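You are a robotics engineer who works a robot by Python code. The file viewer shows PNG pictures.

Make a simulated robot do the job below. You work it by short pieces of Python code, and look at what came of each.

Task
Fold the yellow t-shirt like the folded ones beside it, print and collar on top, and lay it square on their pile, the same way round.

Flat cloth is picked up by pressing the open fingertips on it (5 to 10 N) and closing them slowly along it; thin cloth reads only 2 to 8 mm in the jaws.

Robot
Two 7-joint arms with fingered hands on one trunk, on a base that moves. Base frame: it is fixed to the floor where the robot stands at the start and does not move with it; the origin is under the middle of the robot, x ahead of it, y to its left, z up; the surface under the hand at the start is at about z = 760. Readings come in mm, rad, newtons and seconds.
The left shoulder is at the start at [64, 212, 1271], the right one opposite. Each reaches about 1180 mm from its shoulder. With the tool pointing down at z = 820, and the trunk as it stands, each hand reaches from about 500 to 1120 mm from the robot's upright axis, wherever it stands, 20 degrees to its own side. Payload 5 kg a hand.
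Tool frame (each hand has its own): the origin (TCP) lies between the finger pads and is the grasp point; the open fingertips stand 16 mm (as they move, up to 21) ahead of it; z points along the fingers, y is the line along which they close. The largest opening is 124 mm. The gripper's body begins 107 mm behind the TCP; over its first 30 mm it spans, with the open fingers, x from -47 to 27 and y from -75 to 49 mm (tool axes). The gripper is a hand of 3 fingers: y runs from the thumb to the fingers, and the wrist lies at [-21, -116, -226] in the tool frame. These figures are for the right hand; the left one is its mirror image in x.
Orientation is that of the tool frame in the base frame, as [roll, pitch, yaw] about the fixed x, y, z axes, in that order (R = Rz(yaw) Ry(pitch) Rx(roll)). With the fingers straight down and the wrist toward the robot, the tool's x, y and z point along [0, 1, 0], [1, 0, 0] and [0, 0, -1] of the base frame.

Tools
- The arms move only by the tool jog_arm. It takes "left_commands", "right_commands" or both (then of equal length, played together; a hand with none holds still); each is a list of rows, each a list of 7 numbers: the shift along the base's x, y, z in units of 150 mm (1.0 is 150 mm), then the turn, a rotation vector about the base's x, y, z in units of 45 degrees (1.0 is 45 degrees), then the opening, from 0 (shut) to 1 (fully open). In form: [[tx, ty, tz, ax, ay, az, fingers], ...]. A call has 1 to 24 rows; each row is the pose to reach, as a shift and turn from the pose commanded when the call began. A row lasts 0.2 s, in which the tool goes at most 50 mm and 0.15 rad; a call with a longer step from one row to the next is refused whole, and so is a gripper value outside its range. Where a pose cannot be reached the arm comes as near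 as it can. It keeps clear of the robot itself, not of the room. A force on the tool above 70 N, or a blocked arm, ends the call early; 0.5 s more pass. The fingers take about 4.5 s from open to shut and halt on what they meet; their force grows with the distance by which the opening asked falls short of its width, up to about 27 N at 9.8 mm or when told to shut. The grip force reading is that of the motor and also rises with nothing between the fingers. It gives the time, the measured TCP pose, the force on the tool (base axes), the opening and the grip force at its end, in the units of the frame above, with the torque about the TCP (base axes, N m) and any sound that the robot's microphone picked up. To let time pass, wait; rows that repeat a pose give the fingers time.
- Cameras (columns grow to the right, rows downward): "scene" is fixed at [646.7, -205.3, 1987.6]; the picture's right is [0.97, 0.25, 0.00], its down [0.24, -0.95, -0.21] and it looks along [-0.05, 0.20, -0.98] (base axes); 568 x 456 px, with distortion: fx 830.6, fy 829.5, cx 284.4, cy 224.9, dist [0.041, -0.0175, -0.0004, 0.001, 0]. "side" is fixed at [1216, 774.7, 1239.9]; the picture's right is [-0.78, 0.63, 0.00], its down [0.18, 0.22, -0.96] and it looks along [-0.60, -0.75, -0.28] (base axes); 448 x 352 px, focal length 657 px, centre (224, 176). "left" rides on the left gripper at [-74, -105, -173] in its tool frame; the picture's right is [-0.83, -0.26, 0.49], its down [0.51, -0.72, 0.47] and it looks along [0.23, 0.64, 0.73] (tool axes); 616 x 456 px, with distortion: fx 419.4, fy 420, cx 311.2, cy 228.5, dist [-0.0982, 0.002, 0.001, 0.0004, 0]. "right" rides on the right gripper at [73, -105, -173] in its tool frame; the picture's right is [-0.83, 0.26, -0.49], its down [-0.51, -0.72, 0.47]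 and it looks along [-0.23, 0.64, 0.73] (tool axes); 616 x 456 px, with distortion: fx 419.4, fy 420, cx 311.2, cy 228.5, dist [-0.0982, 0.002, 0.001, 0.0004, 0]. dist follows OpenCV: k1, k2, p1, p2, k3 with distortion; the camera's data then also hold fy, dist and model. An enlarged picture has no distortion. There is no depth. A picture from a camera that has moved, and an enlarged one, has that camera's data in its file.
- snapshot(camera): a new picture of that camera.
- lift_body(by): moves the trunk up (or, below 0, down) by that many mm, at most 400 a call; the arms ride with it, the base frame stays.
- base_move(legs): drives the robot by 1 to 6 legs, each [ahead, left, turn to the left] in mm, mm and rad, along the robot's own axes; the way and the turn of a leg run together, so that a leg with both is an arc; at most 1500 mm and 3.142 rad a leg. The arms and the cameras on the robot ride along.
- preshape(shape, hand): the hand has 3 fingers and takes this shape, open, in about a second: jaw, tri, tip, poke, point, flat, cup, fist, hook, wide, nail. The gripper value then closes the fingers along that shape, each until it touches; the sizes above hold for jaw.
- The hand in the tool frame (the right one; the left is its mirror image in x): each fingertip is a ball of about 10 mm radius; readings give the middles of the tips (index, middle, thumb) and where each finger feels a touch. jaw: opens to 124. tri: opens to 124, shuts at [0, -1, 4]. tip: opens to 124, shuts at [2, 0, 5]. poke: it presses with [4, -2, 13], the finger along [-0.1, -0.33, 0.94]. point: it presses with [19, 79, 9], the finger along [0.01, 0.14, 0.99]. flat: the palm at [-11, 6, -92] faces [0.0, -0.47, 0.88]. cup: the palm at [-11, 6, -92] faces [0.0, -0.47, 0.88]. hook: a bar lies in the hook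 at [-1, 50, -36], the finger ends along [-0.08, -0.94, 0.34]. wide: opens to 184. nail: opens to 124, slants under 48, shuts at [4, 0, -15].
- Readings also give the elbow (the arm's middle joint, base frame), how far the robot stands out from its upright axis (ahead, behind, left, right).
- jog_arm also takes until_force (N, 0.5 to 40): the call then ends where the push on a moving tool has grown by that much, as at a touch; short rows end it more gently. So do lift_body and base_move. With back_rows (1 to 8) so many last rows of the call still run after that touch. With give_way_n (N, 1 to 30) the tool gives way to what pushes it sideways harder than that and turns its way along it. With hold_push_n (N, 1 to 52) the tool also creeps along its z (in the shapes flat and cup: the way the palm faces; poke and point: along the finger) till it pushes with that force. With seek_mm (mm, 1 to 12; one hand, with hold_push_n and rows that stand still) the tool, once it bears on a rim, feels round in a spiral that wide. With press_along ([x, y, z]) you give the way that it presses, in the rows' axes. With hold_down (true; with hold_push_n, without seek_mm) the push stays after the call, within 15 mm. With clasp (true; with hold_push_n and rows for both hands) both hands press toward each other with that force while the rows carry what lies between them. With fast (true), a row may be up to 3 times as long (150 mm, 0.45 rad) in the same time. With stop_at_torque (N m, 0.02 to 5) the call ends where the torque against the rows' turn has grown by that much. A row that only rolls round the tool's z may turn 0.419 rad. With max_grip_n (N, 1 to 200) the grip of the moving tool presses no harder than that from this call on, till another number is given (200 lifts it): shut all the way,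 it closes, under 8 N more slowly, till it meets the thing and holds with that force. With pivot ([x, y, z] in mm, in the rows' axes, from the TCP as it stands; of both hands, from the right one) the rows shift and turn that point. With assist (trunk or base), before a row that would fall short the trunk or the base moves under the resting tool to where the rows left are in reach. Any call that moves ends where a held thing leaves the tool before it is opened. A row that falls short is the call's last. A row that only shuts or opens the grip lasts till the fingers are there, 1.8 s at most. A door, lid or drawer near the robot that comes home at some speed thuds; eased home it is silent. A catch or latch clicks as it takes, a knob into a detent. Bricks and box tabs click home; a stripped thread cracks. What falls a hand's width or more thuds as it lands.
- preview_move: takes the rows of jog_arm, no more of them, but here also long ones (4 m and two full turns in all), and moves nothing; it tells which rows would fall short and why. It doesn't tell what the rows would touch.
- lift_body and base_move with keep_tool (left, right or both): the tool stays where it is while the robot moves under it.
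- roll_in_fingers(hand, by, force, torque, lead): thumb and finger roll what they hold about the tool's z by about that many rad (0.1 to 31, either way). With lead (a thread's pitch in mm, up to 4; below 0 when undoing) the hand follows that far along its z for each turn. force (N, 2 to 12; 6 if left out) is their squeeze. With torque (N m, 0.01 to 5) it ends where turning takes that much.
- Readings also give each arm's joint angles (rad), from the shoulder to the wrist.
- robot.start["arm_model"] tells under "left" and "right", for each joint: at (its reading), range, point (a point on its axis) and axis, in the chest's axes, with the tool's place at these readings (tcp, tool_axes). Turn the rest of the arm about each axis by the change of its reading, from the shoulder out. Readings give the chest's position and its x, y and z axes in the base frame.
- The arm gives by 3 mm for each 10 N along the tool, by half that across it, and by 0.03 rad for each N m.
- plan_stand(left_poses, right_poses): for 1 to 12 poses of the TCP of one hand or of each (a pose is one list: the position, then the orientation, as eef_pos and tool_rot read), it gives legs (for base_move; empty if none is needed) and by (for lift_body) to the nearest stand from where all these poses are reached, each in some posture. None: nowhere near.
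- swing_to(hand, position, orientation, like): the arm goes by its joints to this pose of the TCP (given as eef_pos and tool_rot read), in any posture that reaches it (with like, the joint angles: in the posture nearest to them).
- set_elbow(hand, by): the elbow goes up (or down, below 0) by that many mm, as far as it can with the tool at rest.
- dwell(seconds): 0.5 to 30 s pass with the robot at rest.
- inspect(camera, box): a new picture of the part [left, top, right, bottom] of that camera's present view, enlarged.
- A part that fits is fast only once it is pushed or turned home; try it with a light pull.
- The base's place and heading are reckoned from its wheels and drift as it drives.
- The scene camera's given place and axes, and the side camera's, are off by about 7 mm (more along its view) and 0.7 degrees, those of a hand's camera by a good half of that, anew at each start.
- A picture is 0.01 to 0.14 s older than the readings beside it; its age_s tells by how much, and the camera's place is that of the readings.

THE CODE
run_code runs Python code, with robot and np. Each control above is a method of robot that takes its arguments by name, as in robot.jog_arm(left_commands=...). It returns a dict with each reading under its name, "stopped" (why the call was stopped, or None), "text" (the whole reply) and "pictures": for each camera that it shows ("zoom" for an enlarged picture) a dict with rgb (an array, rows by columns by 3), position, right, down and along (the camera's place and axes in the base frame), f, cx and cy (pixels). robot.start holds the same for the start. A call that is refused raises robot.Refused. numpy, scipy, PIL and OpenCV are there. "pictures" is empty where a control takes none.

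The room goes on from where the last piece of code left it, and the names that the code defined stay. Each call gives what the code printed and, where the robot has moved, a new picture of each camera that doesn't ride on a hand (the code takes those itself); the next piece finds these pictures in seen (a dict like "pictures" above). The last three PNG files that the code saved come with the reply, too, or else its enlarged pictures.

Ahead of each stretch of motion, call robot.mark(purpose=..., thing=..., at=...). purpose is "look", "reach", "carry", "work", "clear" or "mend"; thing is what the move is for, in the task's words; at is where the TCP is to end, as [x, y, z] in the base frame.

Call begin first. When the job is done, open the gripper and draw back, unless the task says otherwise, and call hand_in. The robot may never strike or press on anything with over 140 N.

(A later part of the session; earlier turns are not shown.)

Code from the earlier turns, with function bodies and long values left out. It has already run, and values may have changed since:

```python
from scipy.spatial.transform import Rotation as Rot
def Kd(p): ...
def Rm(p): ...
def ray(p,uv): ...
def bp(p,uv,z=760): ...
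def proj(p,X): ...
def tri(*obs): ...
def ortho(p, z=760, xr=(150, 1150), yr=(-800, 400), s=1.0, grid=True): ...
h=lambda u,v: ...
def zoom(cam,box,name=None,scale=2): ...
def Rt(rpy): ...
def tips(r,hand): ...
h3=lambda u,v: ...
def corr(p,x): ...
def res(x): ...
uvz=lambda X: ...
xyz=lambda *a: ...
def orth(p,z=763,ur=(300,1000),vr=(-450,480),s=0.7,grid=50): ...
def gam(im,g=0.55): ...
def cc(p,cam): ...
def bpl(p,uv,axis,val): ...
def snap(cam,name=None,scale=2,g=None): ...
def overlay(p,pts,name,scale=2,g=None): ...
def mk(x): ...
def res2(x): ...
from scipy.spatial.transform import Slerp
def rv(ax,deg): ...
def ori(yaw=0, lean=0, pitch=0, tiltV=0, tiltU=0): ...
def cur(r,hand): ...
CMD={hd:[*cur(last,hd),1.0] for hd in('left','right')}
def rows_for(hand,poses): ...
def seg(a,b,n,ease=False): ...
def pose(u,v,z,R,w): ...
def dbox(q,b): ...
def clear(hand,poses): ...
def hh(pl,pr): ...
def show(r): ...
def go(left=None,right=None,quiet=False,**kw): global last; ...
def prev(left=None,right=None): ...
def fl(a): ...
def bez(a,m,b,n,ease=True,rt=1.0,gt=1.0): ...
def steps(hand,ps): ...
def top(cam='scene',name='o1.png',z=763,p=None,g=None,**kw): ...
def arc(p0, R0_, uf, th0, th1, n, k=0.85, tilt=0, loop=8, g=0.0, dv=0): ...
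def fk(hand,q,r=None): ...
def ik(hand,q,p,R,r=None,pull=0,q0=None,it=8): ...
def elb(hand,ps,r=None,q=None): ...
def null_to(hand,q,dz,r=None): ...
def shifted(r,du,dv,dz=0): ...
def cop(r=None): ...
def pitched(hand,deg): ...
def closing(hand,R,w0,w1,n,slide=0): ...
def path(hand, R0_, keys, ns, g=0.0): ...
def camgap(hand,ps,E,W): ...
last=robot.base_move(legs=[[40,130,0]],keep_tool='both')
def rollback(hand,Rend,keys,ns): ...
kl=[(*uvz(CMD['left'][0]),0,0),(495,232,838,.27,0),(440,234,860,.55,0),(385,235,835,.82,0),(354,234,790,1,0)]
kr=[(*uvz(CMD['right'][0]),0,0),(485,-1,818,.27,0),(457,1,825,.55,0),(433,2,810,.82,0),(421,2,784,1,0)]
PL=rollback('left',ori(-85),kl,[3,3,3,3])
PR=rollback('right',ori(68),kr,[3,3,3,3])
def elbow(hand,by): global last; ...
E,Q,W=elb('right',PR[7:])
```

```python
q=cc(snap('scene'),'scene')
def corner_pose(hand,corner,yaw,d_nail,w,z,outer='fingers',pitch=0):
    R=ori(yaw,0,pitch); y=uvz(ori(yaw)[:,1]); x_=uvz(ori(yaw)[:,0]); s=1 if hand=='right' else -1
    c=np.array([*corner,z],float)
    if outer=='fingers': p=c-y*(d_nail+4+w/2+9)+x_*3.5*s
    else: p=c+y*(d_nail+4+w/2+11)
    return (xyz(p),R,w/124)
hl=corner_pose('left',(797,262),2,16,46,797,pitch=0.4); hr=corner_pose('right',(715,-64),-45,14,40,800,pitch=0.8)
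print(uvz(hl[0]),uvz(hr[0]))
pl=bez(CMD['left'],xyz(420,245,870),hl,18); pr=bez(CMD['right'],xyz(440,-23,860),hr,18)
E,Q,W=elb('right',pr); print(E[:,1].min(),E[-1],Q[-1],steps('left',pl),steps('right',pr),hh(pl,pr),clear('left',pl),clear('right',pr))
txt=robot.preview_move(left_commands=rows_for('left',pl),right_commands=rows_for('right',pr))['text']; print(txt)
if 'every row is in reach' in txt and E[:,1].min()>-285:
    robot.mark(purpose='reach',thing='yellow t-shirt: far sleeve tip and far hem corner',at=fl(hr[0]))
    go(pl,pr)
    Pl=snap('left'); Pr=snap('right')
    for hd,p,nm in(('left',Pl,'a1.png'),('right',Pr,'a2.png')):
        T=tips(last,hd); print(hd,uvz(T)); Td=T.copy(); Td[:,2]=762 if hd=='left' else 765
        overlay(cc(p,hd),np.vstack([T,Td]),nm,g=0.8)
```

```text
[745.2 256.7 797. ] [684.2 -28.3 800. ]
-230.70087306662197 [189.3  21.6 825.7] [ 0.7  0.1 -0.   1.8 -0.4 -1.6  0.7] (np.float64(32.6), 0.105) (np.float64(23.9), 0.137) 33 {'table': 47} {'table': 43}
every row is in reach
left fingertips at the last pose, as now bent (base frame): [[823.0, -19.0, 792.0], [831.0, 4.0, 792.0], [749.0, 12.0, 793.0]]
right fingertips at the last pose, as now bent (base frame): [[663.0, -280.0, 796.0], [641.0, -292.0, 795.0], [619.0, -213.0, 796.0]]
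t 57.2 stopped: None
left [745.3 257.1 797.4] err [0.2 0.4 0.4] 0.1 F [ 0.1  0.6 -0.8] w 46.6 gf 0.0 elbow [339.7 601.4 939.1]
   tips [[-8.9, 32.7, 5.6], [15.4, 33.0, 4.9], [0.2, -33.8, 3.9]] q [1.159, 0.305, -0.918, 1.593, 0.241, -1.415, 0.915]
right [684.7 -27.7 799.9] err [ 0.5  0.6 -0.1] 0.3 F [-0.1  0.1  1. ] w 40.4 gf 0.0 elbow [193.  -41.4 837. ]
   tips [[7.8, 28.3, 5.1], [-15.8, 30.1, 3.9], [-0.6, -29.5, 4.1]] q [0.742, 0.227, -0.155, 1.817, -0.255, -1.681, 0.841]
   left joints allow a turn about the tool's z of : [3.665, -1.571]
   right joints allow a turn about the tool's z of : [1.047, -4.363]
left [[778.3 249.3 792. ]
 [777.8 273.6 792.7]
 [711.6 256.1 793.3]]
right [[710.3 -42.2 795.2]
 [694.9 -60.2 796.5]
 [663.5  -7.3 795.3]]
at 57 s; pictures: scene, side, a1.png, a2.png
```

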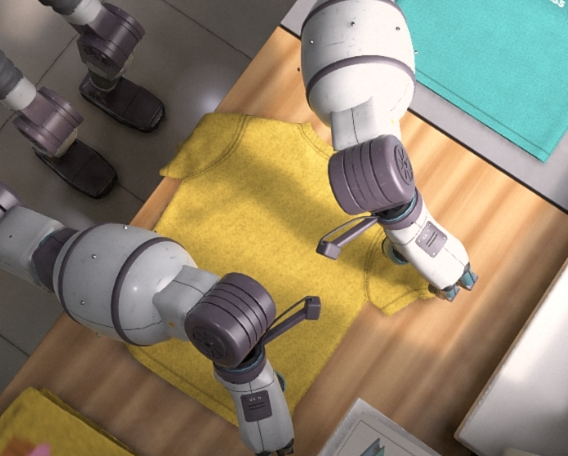

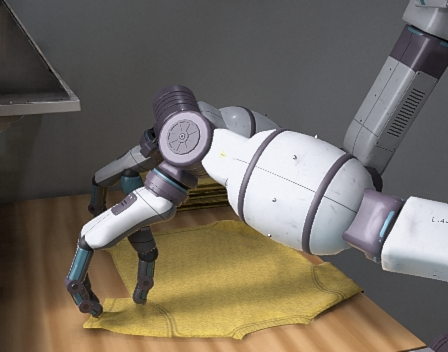

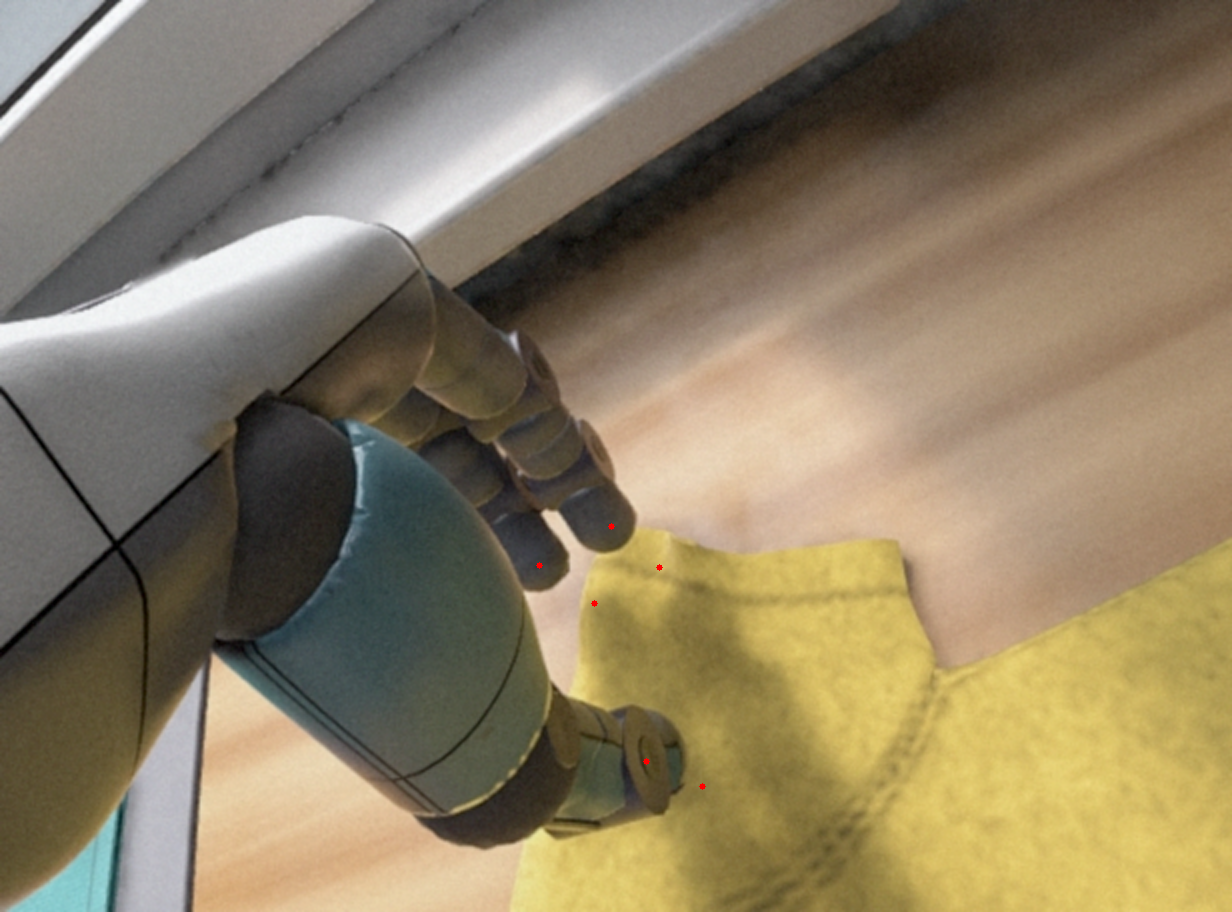

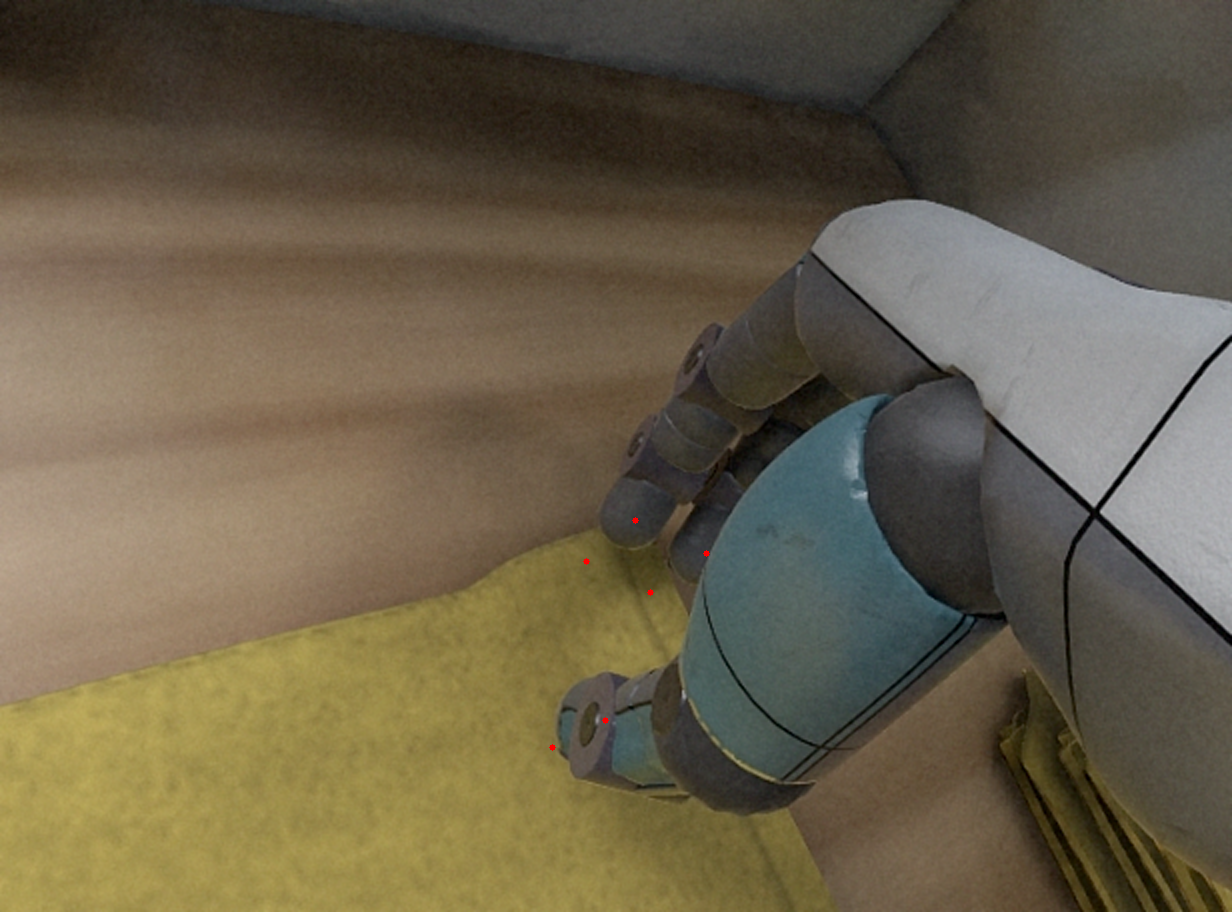

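```python
TQ0={hd:(np.array(last[hd+'_wrist_force']),np.array(last[hd+'_wrist_torque'])) for hd in('left','right')}
RL,RR=CMD['left'][1],CMD['right'][1]
gl=(hl[0]+xyz(2,-2,-17),RL,hl[2]); gr=(hr[0]+xyz(2,-2,-17),RR,hr[2])
go(seg(CMD['left'],gl,2)+[gl]*5,seg(CMD['right'],gr,2)+[gr]*5,hold_push_n=8); cop()
Pl=snap('left','l.png'); Pr=snap('right','r.png',g=0.7)
```

```text
t 59.2 stopped: None
left [746.7 254.8 774.8] err [0. 0. 0.] 0.2 F [-0.6  0.4  6.8] w 46.4 gf 0.1 elbow [334.5 595.3 932.1]
   tips [[-7.3, 33.2, 4.6], [15.4, 33.0, 4.9], [0.2, -33.8, 3.9]] q [1.14, 0.293, -0.922, 1.553, 0.223, -1.374, 0.915]
right [685.9 -29.5 780. ] err [0. 0. 0.] 0.0 F [-0.4 -0.1  7.8] w 40.8 gf 0.0 elbow [186.1 -39.8 834. ]
   tips [[8.0, 30.0, 4.9], [-16.0, 28.6, 5.6], [0.4, -30.8, 3.3]] q [0.724, 0.222, -0.152, 1.785, -0.257, -1.635, 0.853]
   left_mean force : [-0.16, 0.09, 7.73]
   right_mean force : [0.06, 0.27, 9.04]
   left joints allow a turn about the tool's z of : [2.967, -1.571]
   right joints allow a turn about the tool's z of : [1.047, -4.363]
left F tool [-0.1 -0.7 -7.6] centre of push x,y 9.3 -27.5
right F tool [-0.3  0.1 -6.8] centre of push x,y 2.1 0.5
at 59 s; pictures: scene, side, l.png, r.png
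```

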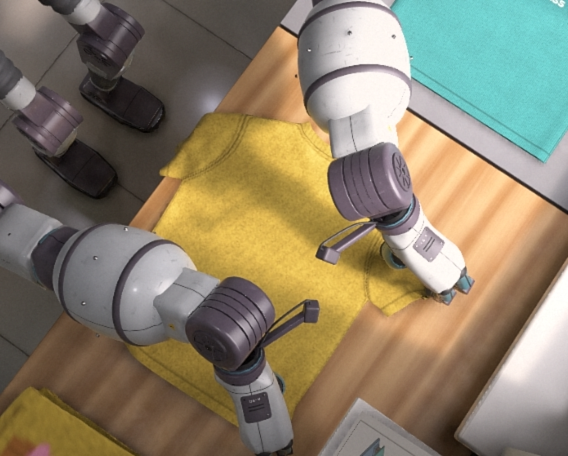

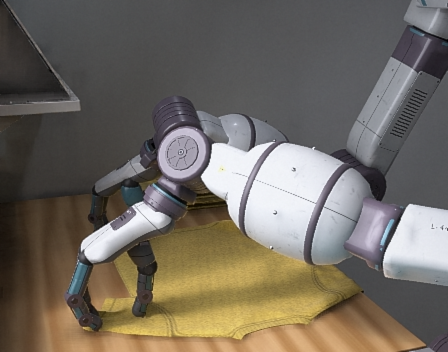

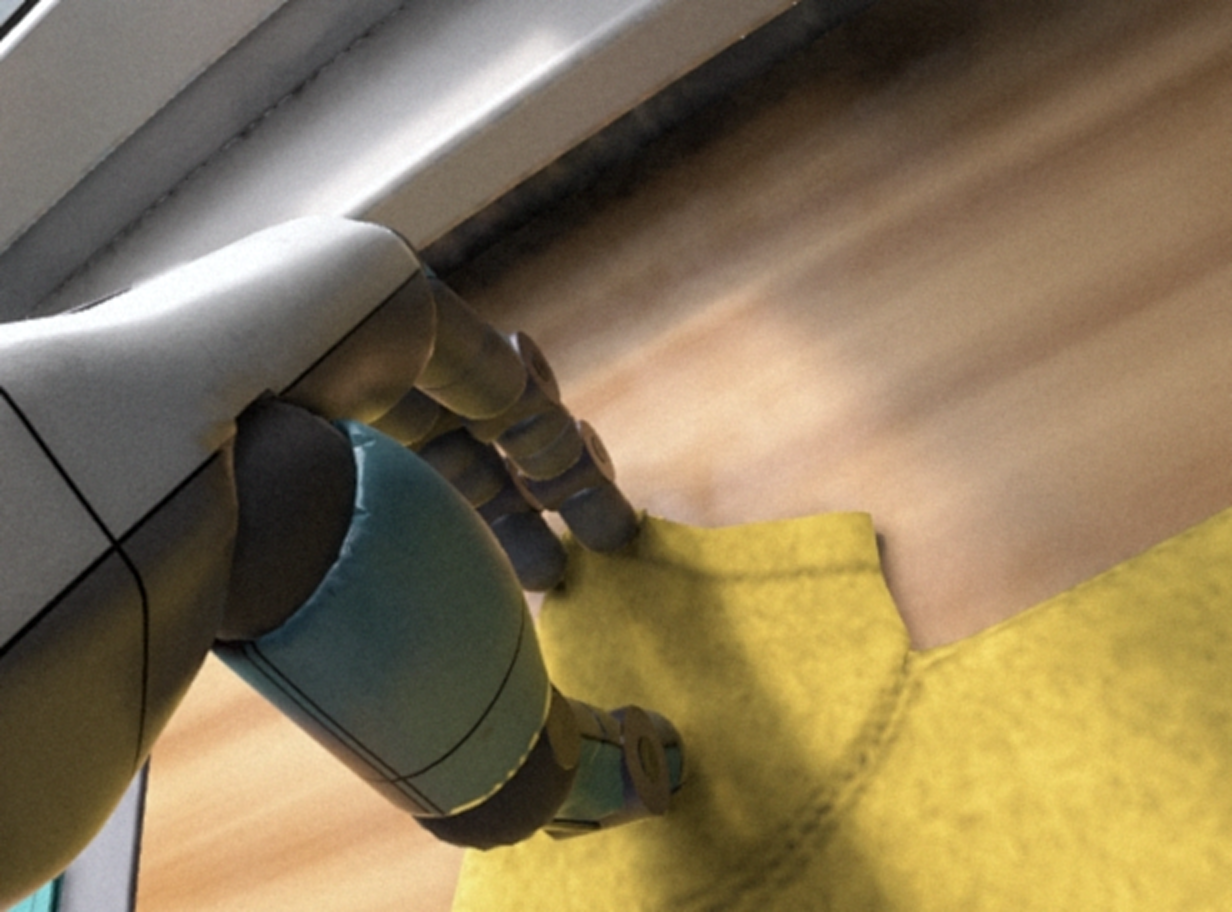

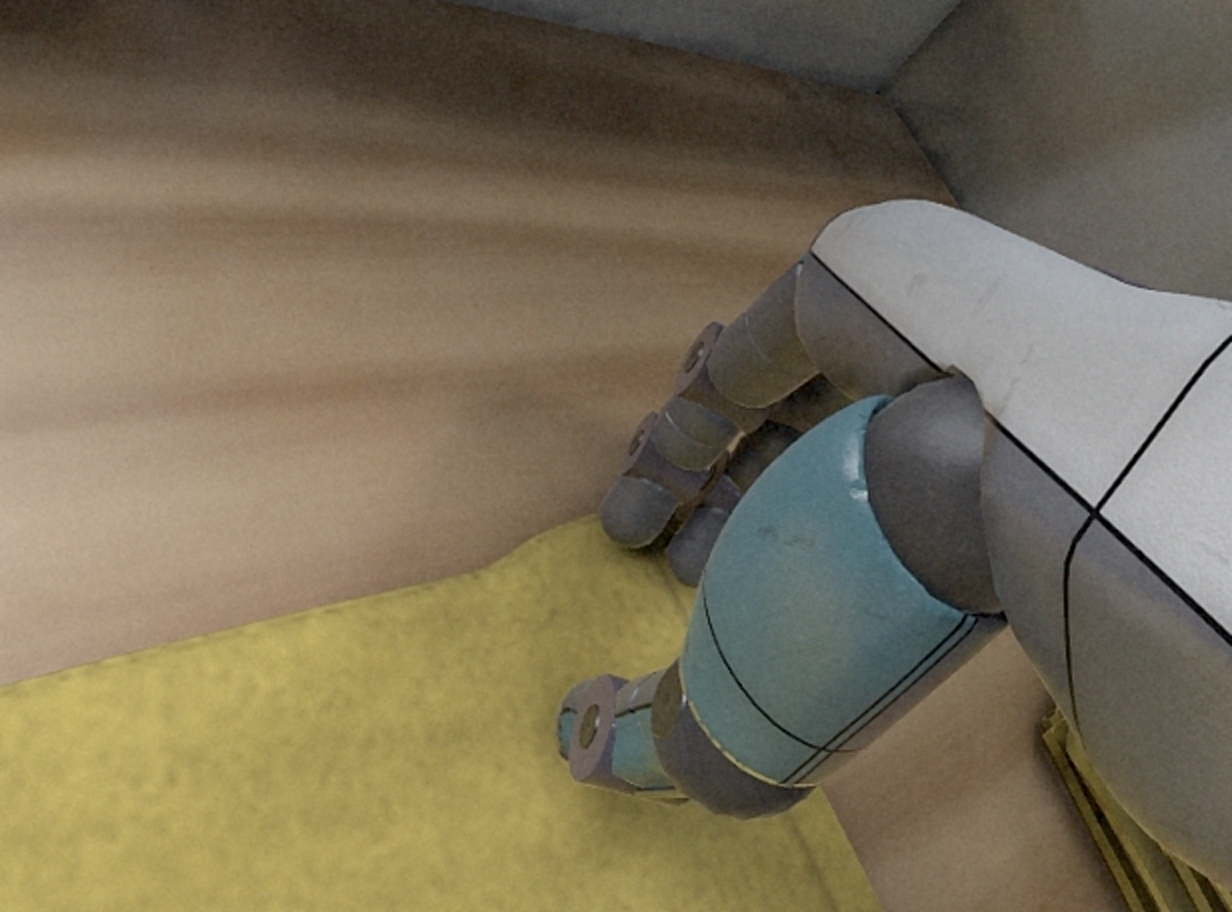

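```python
robot.mark(purpose='work',thing='yellow t-shirt: pinch up the far sleeve tip and hem corner',at=fl(xyz(674,-18,779)))
RL=pitched('left',-1.0); RR=CMD['right'][1]
pl=[(CMD['left'][0],RL,46/124)]+closing('left',RL,46,20,7,-1); pr=[(CMD['right'][0],RR,40/124)]+closing('right',RR,40,18,7,-1)
go(pl,pr,hold_push_n=8); cop()
Pl=snap('left','l.png'); Pr=snap('right','r.png',g=0.7); Zz=zoom('side',[65,260,175,346],'z1.png')
```

```text
t 61.3 stopped: None
left [735.1 254.2 772.6] err [0. 0. 0.] 0.6 F [ 2.9 -0.2 11. ] w 18.4 gf 2.9 elbow [328.1 598.4 928. ]
   tips [[-8.6, 15.0, 2.5], [14.9, 17.9, 4.1], [-1.3, -12.1, 2.4]] q [1.124, 0.3, -0.922, 1.581, 0.216, -1.391, 0.922]
right [679.2 -22.6 777.8] err [0. 0. 0.] 0.4 F [ 1.1 -1.  10.5] w 16.2 gf 2.0 elbow [178.7 -36.8 831. ]
   tips [[7.8, 13.2, 3.0], [-15.8, 16.2, 3.6], [0.2, -8.0, 1.4]] q [0.709, 0.216, -0.159, 1.805, -0.271, -1.635, 0.862]
   left joints allow a turn about the tool's z of : [3.491, -1.222]
   right joints allow a turn about the tool's z of : [1.047, -4.363]
left F tool [ -0.9   2.8 -11.8] centre of push x,y 4.0 2.5
right F tool [ 0.1  1.8 -9.5] centre of push x,y 7.1 8.7
at 62 s; pictures: scene, side, l.png, r.png, z1.png
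```

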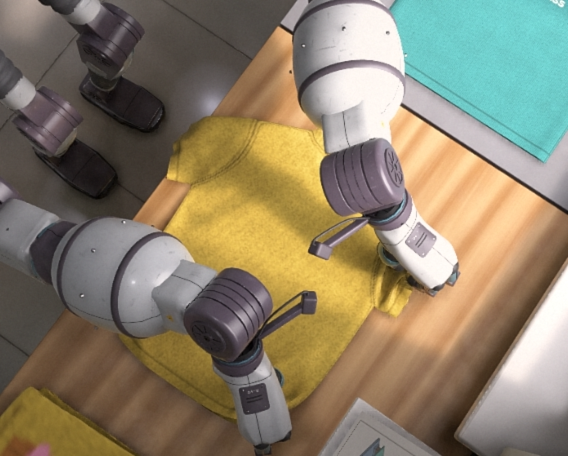

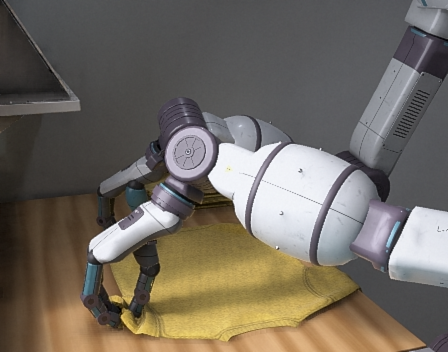

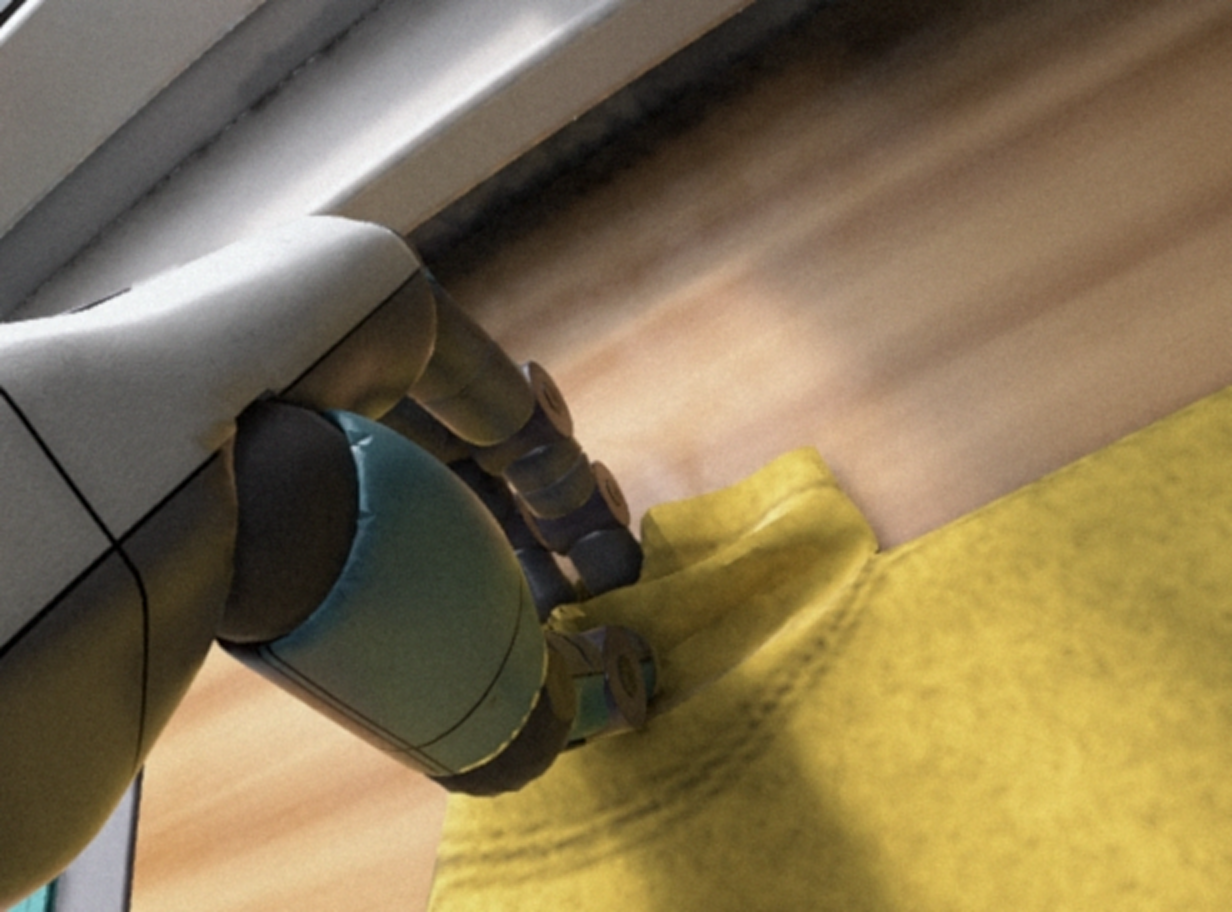

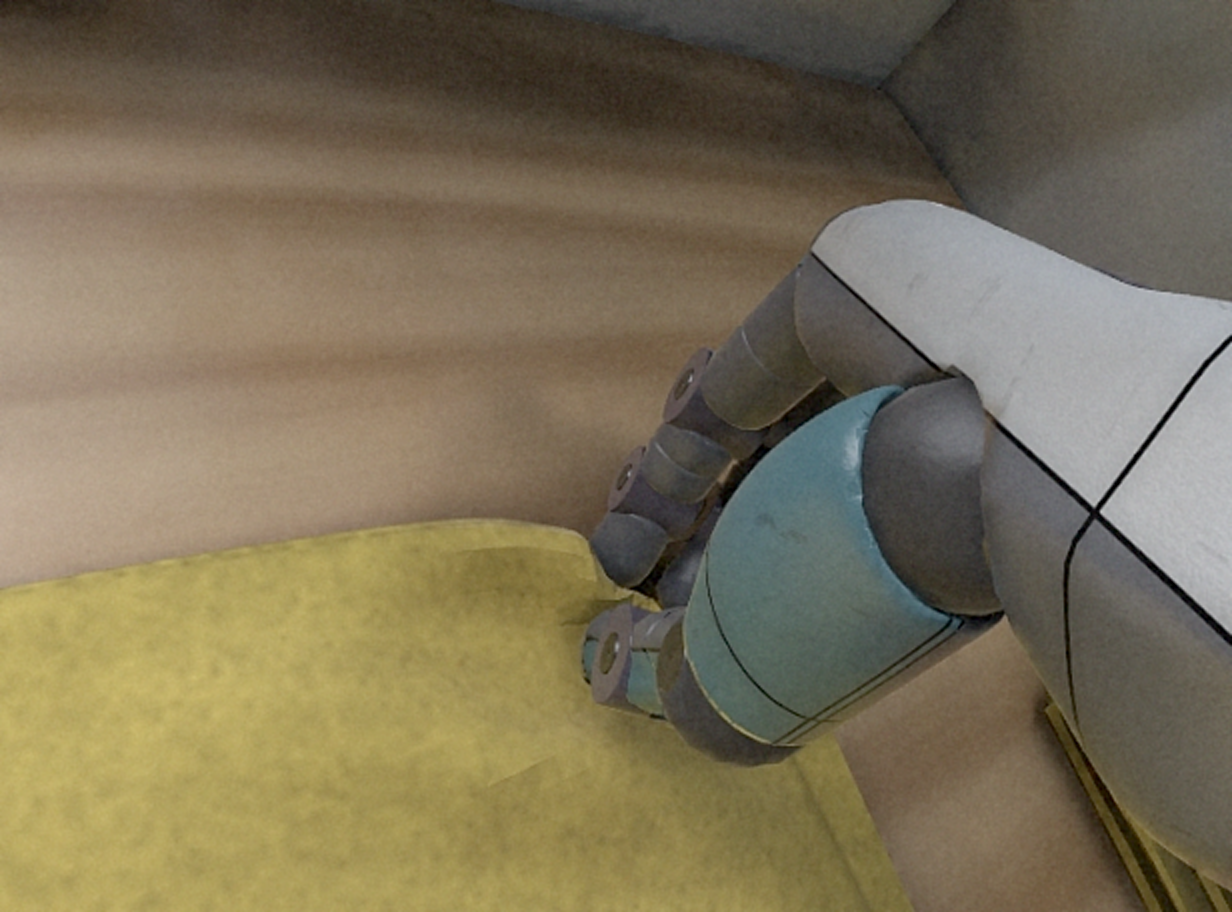

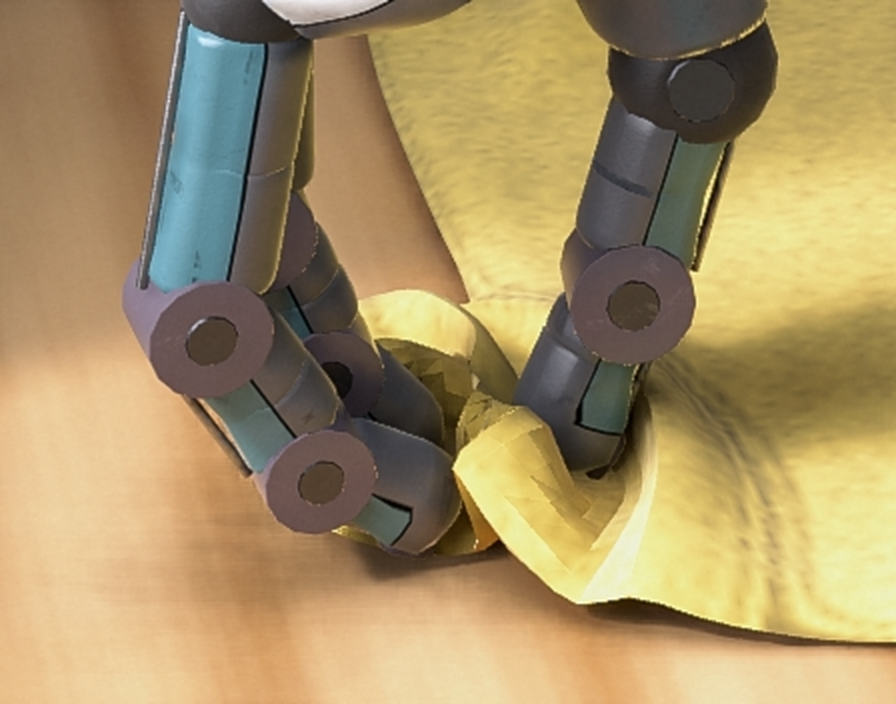

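```python
pl=closing('left',RL,18,0,4); pr=closing('right',RR,16,0,4)
pl+=[pl[-1]]*2; pr+=[pr[-1]]*2
go(pl,pr,hold_push_n=7)
if last['left_grip_width']>4.5 and last['right_grip_width']>4.5:
    robot.mark(purpose='work',thing='yellow t-shirt: draw the near sleeve back onto the table',at=fl(CMD['right'][0]+xyz(68,0,18)))
    pl=bez(CMD['left'],CMD['left'][0]+xyz(10,0,20),(CMD['left'][0]+xyz(72,0,20),RL,0),9)
    pr=bez(CMD['right'],CMD['right'][0]+xyz(10,0,18),(CMD['right'][0]+xyz(68,0,18),RR,0),9)
    print(clear('left',pl),clear('right',pr))
    go(pl,pr)
Pl=snap('left','l.png'); Pr=snap('right','r.png',g=0.7); top('scene','o1.png',ur=(300,900),vr=(-150,450),s=0.5)
```

```text
t 63.9 stopped: None
left [734.7 255.2 773.8] err [0. 0. 0.] 0.4 F [0.7 1.7 8. ] w 5.0 gf 26.8 elbow [329.  598.6 928.1]
   tips [[-8.9, 11.1, 4.5], [15.4, 7.4, 2.4], [-1.2, -7.1, 2.2]] q [1.124, 0.3, -0.92, 1.583, 0.22, -1.395, 0.92]
right [678.1 -21.8 778.4] err [0. 0. 0.] 0.4 F [-0.1 -0.6  7.5] w 5.6 gf 27.0 elbow [178.7 -35.6 830. ]
   tips [[8.4, 10.5, 4.2], [-14.9, 7.5, 1.9], [1.2, -5.9, 0.8]] q [0.707, 0.216, -0.159, 1.808, -0.271, -1.639, 0.86]
   left_mean force : [1.37, -0.1, 7.08]
   right_mean force : [-0.34, -0.31, 6.72]
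   left joints allow a turn about the tool's z of : [3.491, -1.222]
   right joints allow a turn about the tool's z of : [1.047, -4.363]
{'sill': 38, 'table': 34} {'shelf': 40, 'table': 39, 'brk': 58}
t 66.2 stopped: None
left [806.  254.1 789.2] err [-0.8 -1.1 -4.6] 0.1 F [ 0.6  0.4 -0.3] w 4.8 gf 26.9 elbow [366.6 566.3 957.2]
   tips [[-10.2, 10.7, 3.7], [15.4, 7.4, 2.4], [-1.4, -6.8, 2.1]] q [1.225, 0.23, -0.89, 1.381, 0.269, -1.33, 0.836]
right [747.1 -22.4 791.9] err [ 1.  -0.6 -4.5] 0.1 F [-0.3 -0.2  0.2] w 4.8 gf 27.2 elbow [243.  -45.4 861.9]
   tips [[8.3, 12.5, 4.3], [-16.0, 6.4, 2.7], [1.2, -5.9, 0.8]] q [0.862, 0.241, -0.22, 1.632, -0.218, -1.62, 0.901]
   left joints allow a turn about the tool's z of : [2.094, -1.745]
   right joints allow a turn about the tool's z of : [1.222, -4.189]
at 66 s; pictures: scene, side, l.png, r.png, o1.png
```

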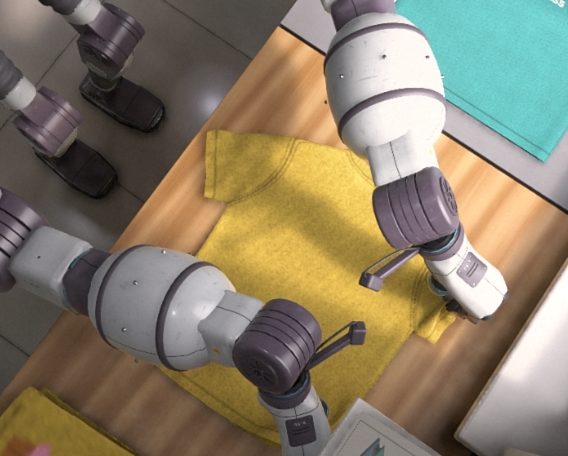

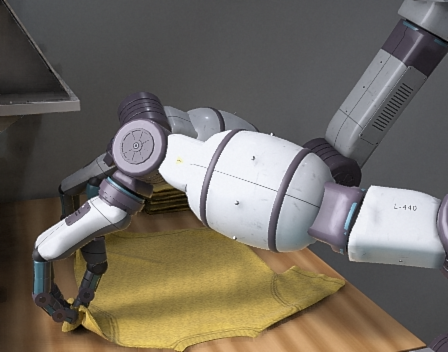

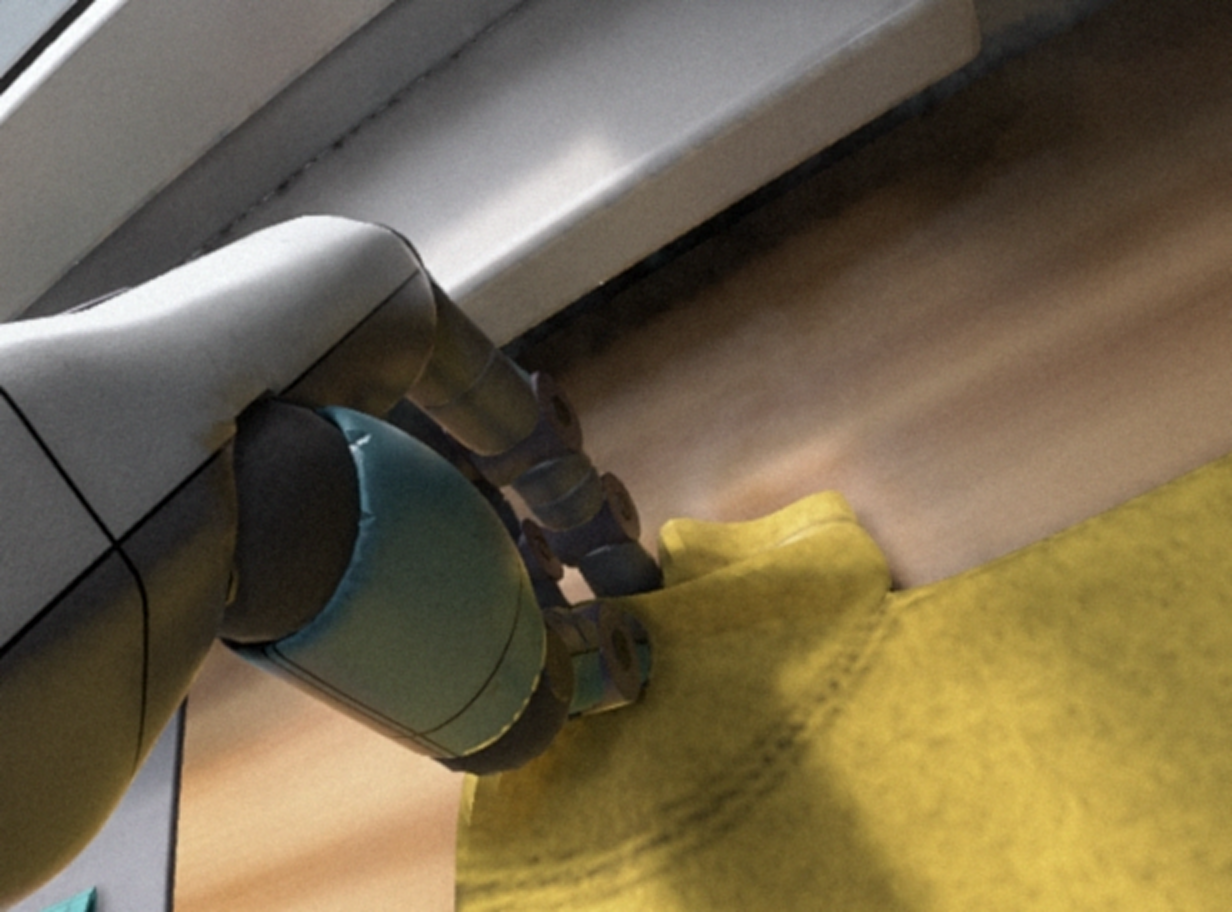

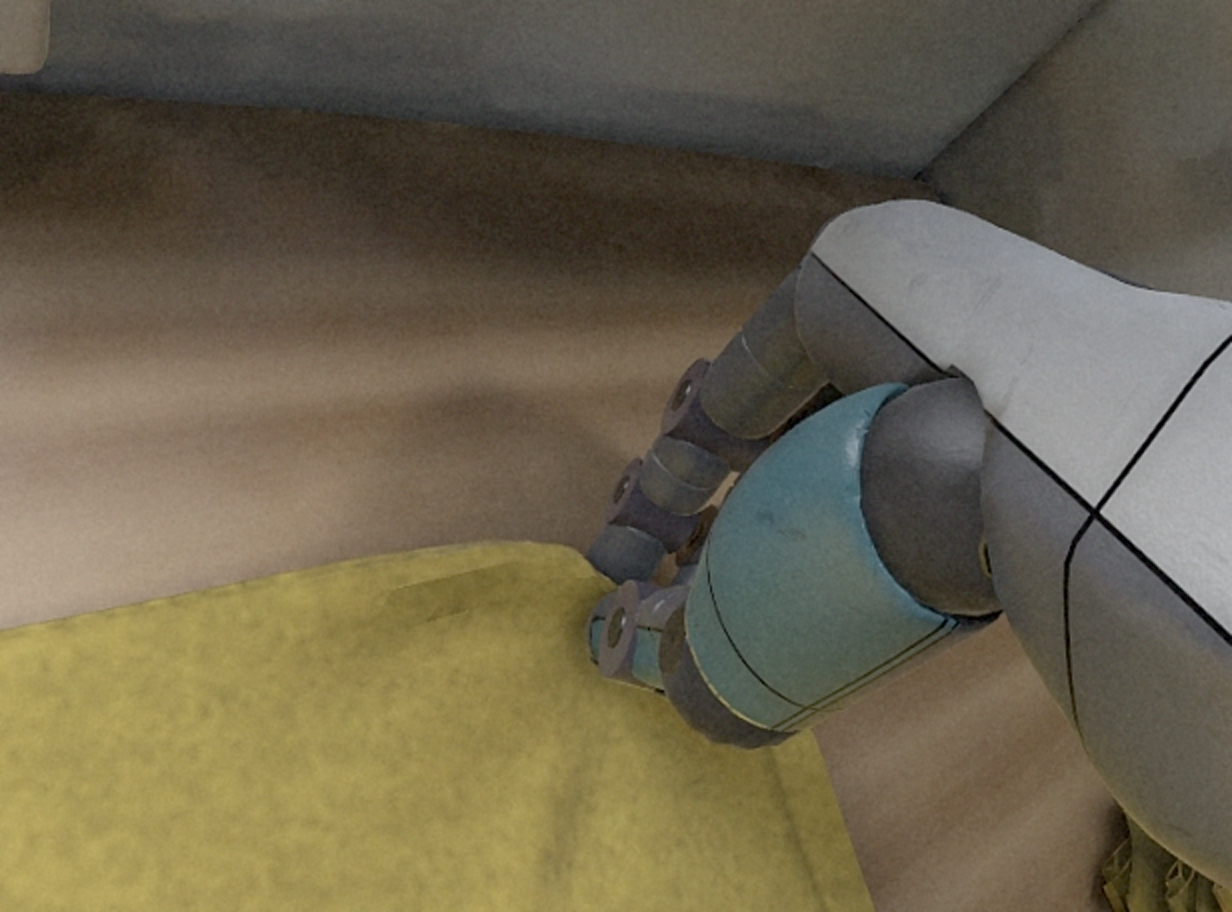

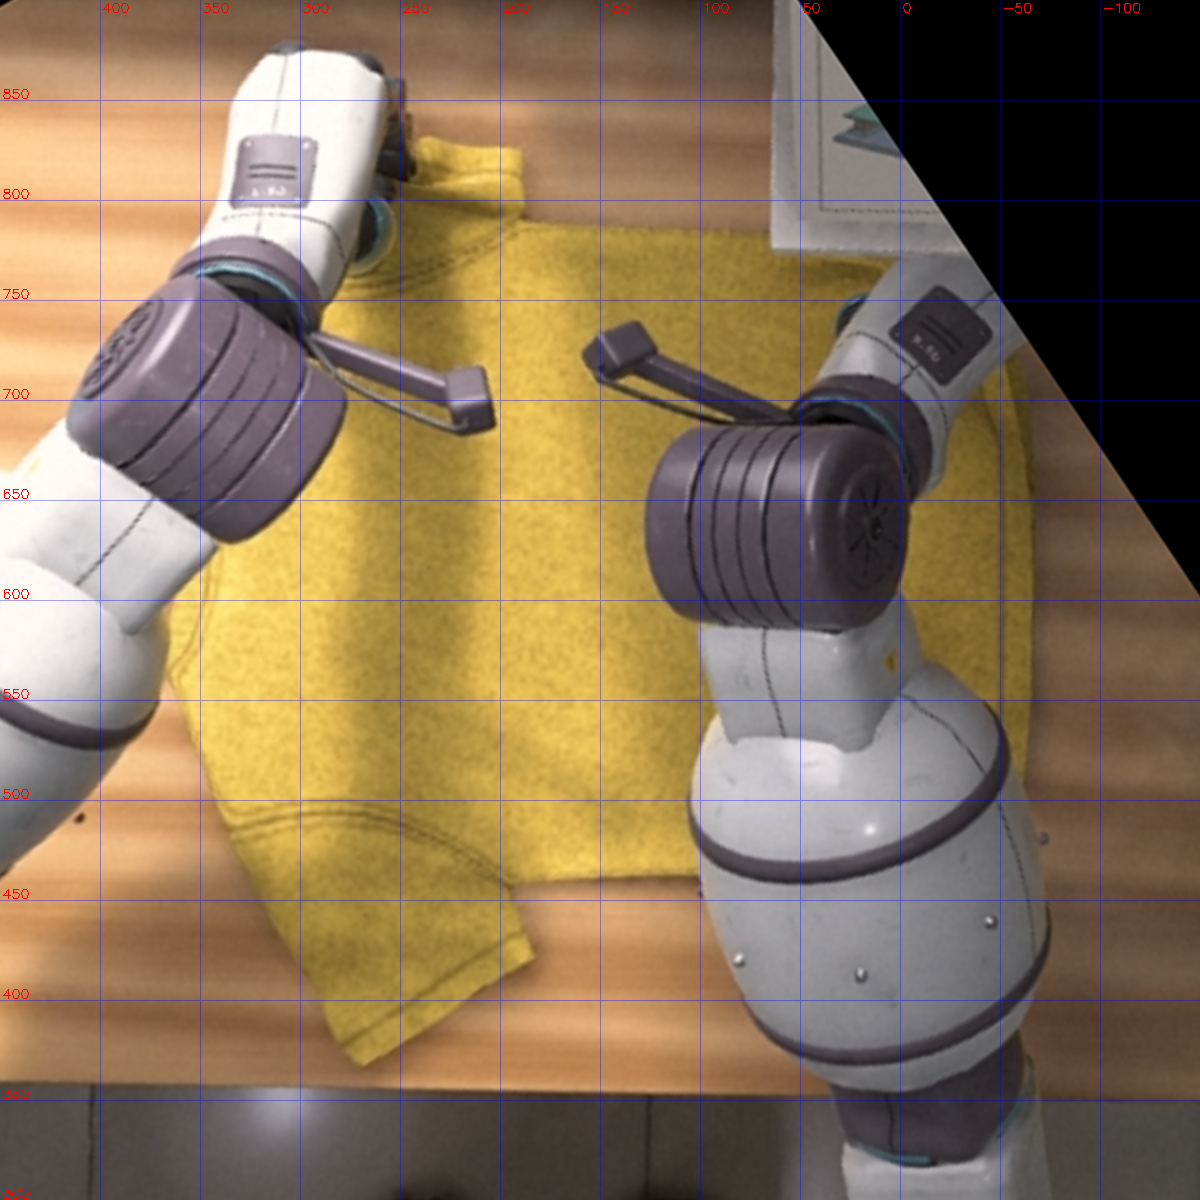

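```python
from scipy.interpolate import PchipInterpolator
def spline(keys,ns):
    # keys: u,v,z,yaw,pitch,width
    K=np.array(keys,float); t=np.r_[0,np.cumsum(ns)]; f=PchipInterpolator(t,K)
    return [(xyz(k[:3]),ori(k[3],0,k[4]),k[5]/124) for k in f(np.arange(1,t[-1]+1))]
kl=[(*uvz(CMD['left'][0]),2,-.6,0),(770,254,835,2,4,0),(708,254,855,0,14,0),(655,254,832,-2,24,0),(628,254,797,-2,30,0)]
kr=[(*uvz(CMD['right'][0]),-45,.8,0),(733,-22,806,-24,3,0),(708,-22,812,0,10,0),(688,-22,805,24,17,0),(676,-22,794,45,22,0)]
PL=spline(kl,[4,4,3,3]); PR=spline(kr,[4,4,3,3])
E,Q,W=elb('right',PR); print(E[:,1].min(),E[-1],Q[-1],steps('left',PL),steps('right',PR),hh(PL,PR),clear('left',PL),clear('right',PR))
E2,Q2,W2=elb('left',PL); print(E2[-1],W2[-1],Q2[-1])
```

```text
-282.35861696330943 [ 126.4 -282.4  953. ] [ 0.7  0.8 -0.3  1.7  1.5 -0.8 -0.7] (np.float64(21.2), 0.065) (np.float64(7.6), 0.152) 26 {'sill': 49, 'table': 31} {'shelf': 48, 'table': 37, 'pile': 67, 'brk': 56}
[216.6 674.7 880.1] [415.8 282.8 934.4] [ 0.9  0.5 -1.1  2.  -0.4 -1.2  1.2]
at 66 s; pictures: none, as the robot has not moved
```

```python
kl=[(*uvz(CMD['left'][0]),2,-.6,0),(770,254,835,2,4,0),(708,254,855,0,12,0),(658,254,832,-2,21,0),(632,254,799,-2,27,0)]
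kr=[(*uvz(CMD['right'][0]),-45,.8,0),(733,-22,806,-23,2,0),(708,-22,811,0,6,0),(690,-22,804,22,10,0),(679,-22,793,42,14,0)]
PL=spline(kl,[4,4,4,3]); PR=spline(kr,[4,4,4,3])
E,Q,W=elb('right',PR); print(E[:,1].min(),steps('right',PR))
txt=robot.preview_move(left_commands=rows_for('left',PL),right_commands=rows_for('right',PR))['text']; print(txt)
if 'every row is in reach' in txt and E[:,1].min()>-280:
    robot.mark(purpose='work',thing='yellow t-shirt: fold the far side in',at=fl(PR[-1][0]))
    go(PL,PR)
    Pl=snap('left','l.png'); Pr=snap('right','r.png',g=0.7); top('scene','o1.png',ur=(400,850),vr=(-150,450),s=0.45)
```

```text
-250.30078752439903 (np.float64(7.0), 0.125)
every row is in reach
left fingertips at the last pose, as now bent (base frame): [[687.0, 20.0, 795.0], [691.0, 45.0, 795.0], [674.0, 35.0, 789.0]]
right fingertips at the last pose, as now bent (base frame): [[644.0, -230.0, 787.0], [648.0, -254.0, 787.0], [630.0, -244.0, 786.0]]
t 70.0 stopped: None
left [631.3 253.1 793.6] err [-0.7 -0.9 -5.4] 0.2 F [0.1 0.3 0.2] w 4.6 gf 26.7 elbow [225.2 673.  884. ]
   tips [[-10.2, 10.7, 3.7], [15.4, 7.4, 2.4], [-1.1, -7.4, 0.9]] q [0.89, 0.469, -1.061, 1.979, -0.367, -1.255, 1.176]
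right [679.6 -21.9 788. ] err [ 0.6  0.1 -5. ] 0.1 F [0.1 0.1 0.4] w 2.2 gf 26.6 elbow [ 141.  -249.8  928.2]
   tips [[10.0, 10.0, 4.6], [-15.4, 7.3, 2.6], [-0.2, -5.4, 0.5]] q [0.684, 0.724, -0.26, 1.7, 1.194, -0.953, -0.548]
   left joints allow a turn about the tool's z of : [5.236, -2.094]
   right joints allow a turn about the tool's z of : [2.793, -2.793]
at 70 s; pictures: scene, side, l.png, r.png, o1.png
```

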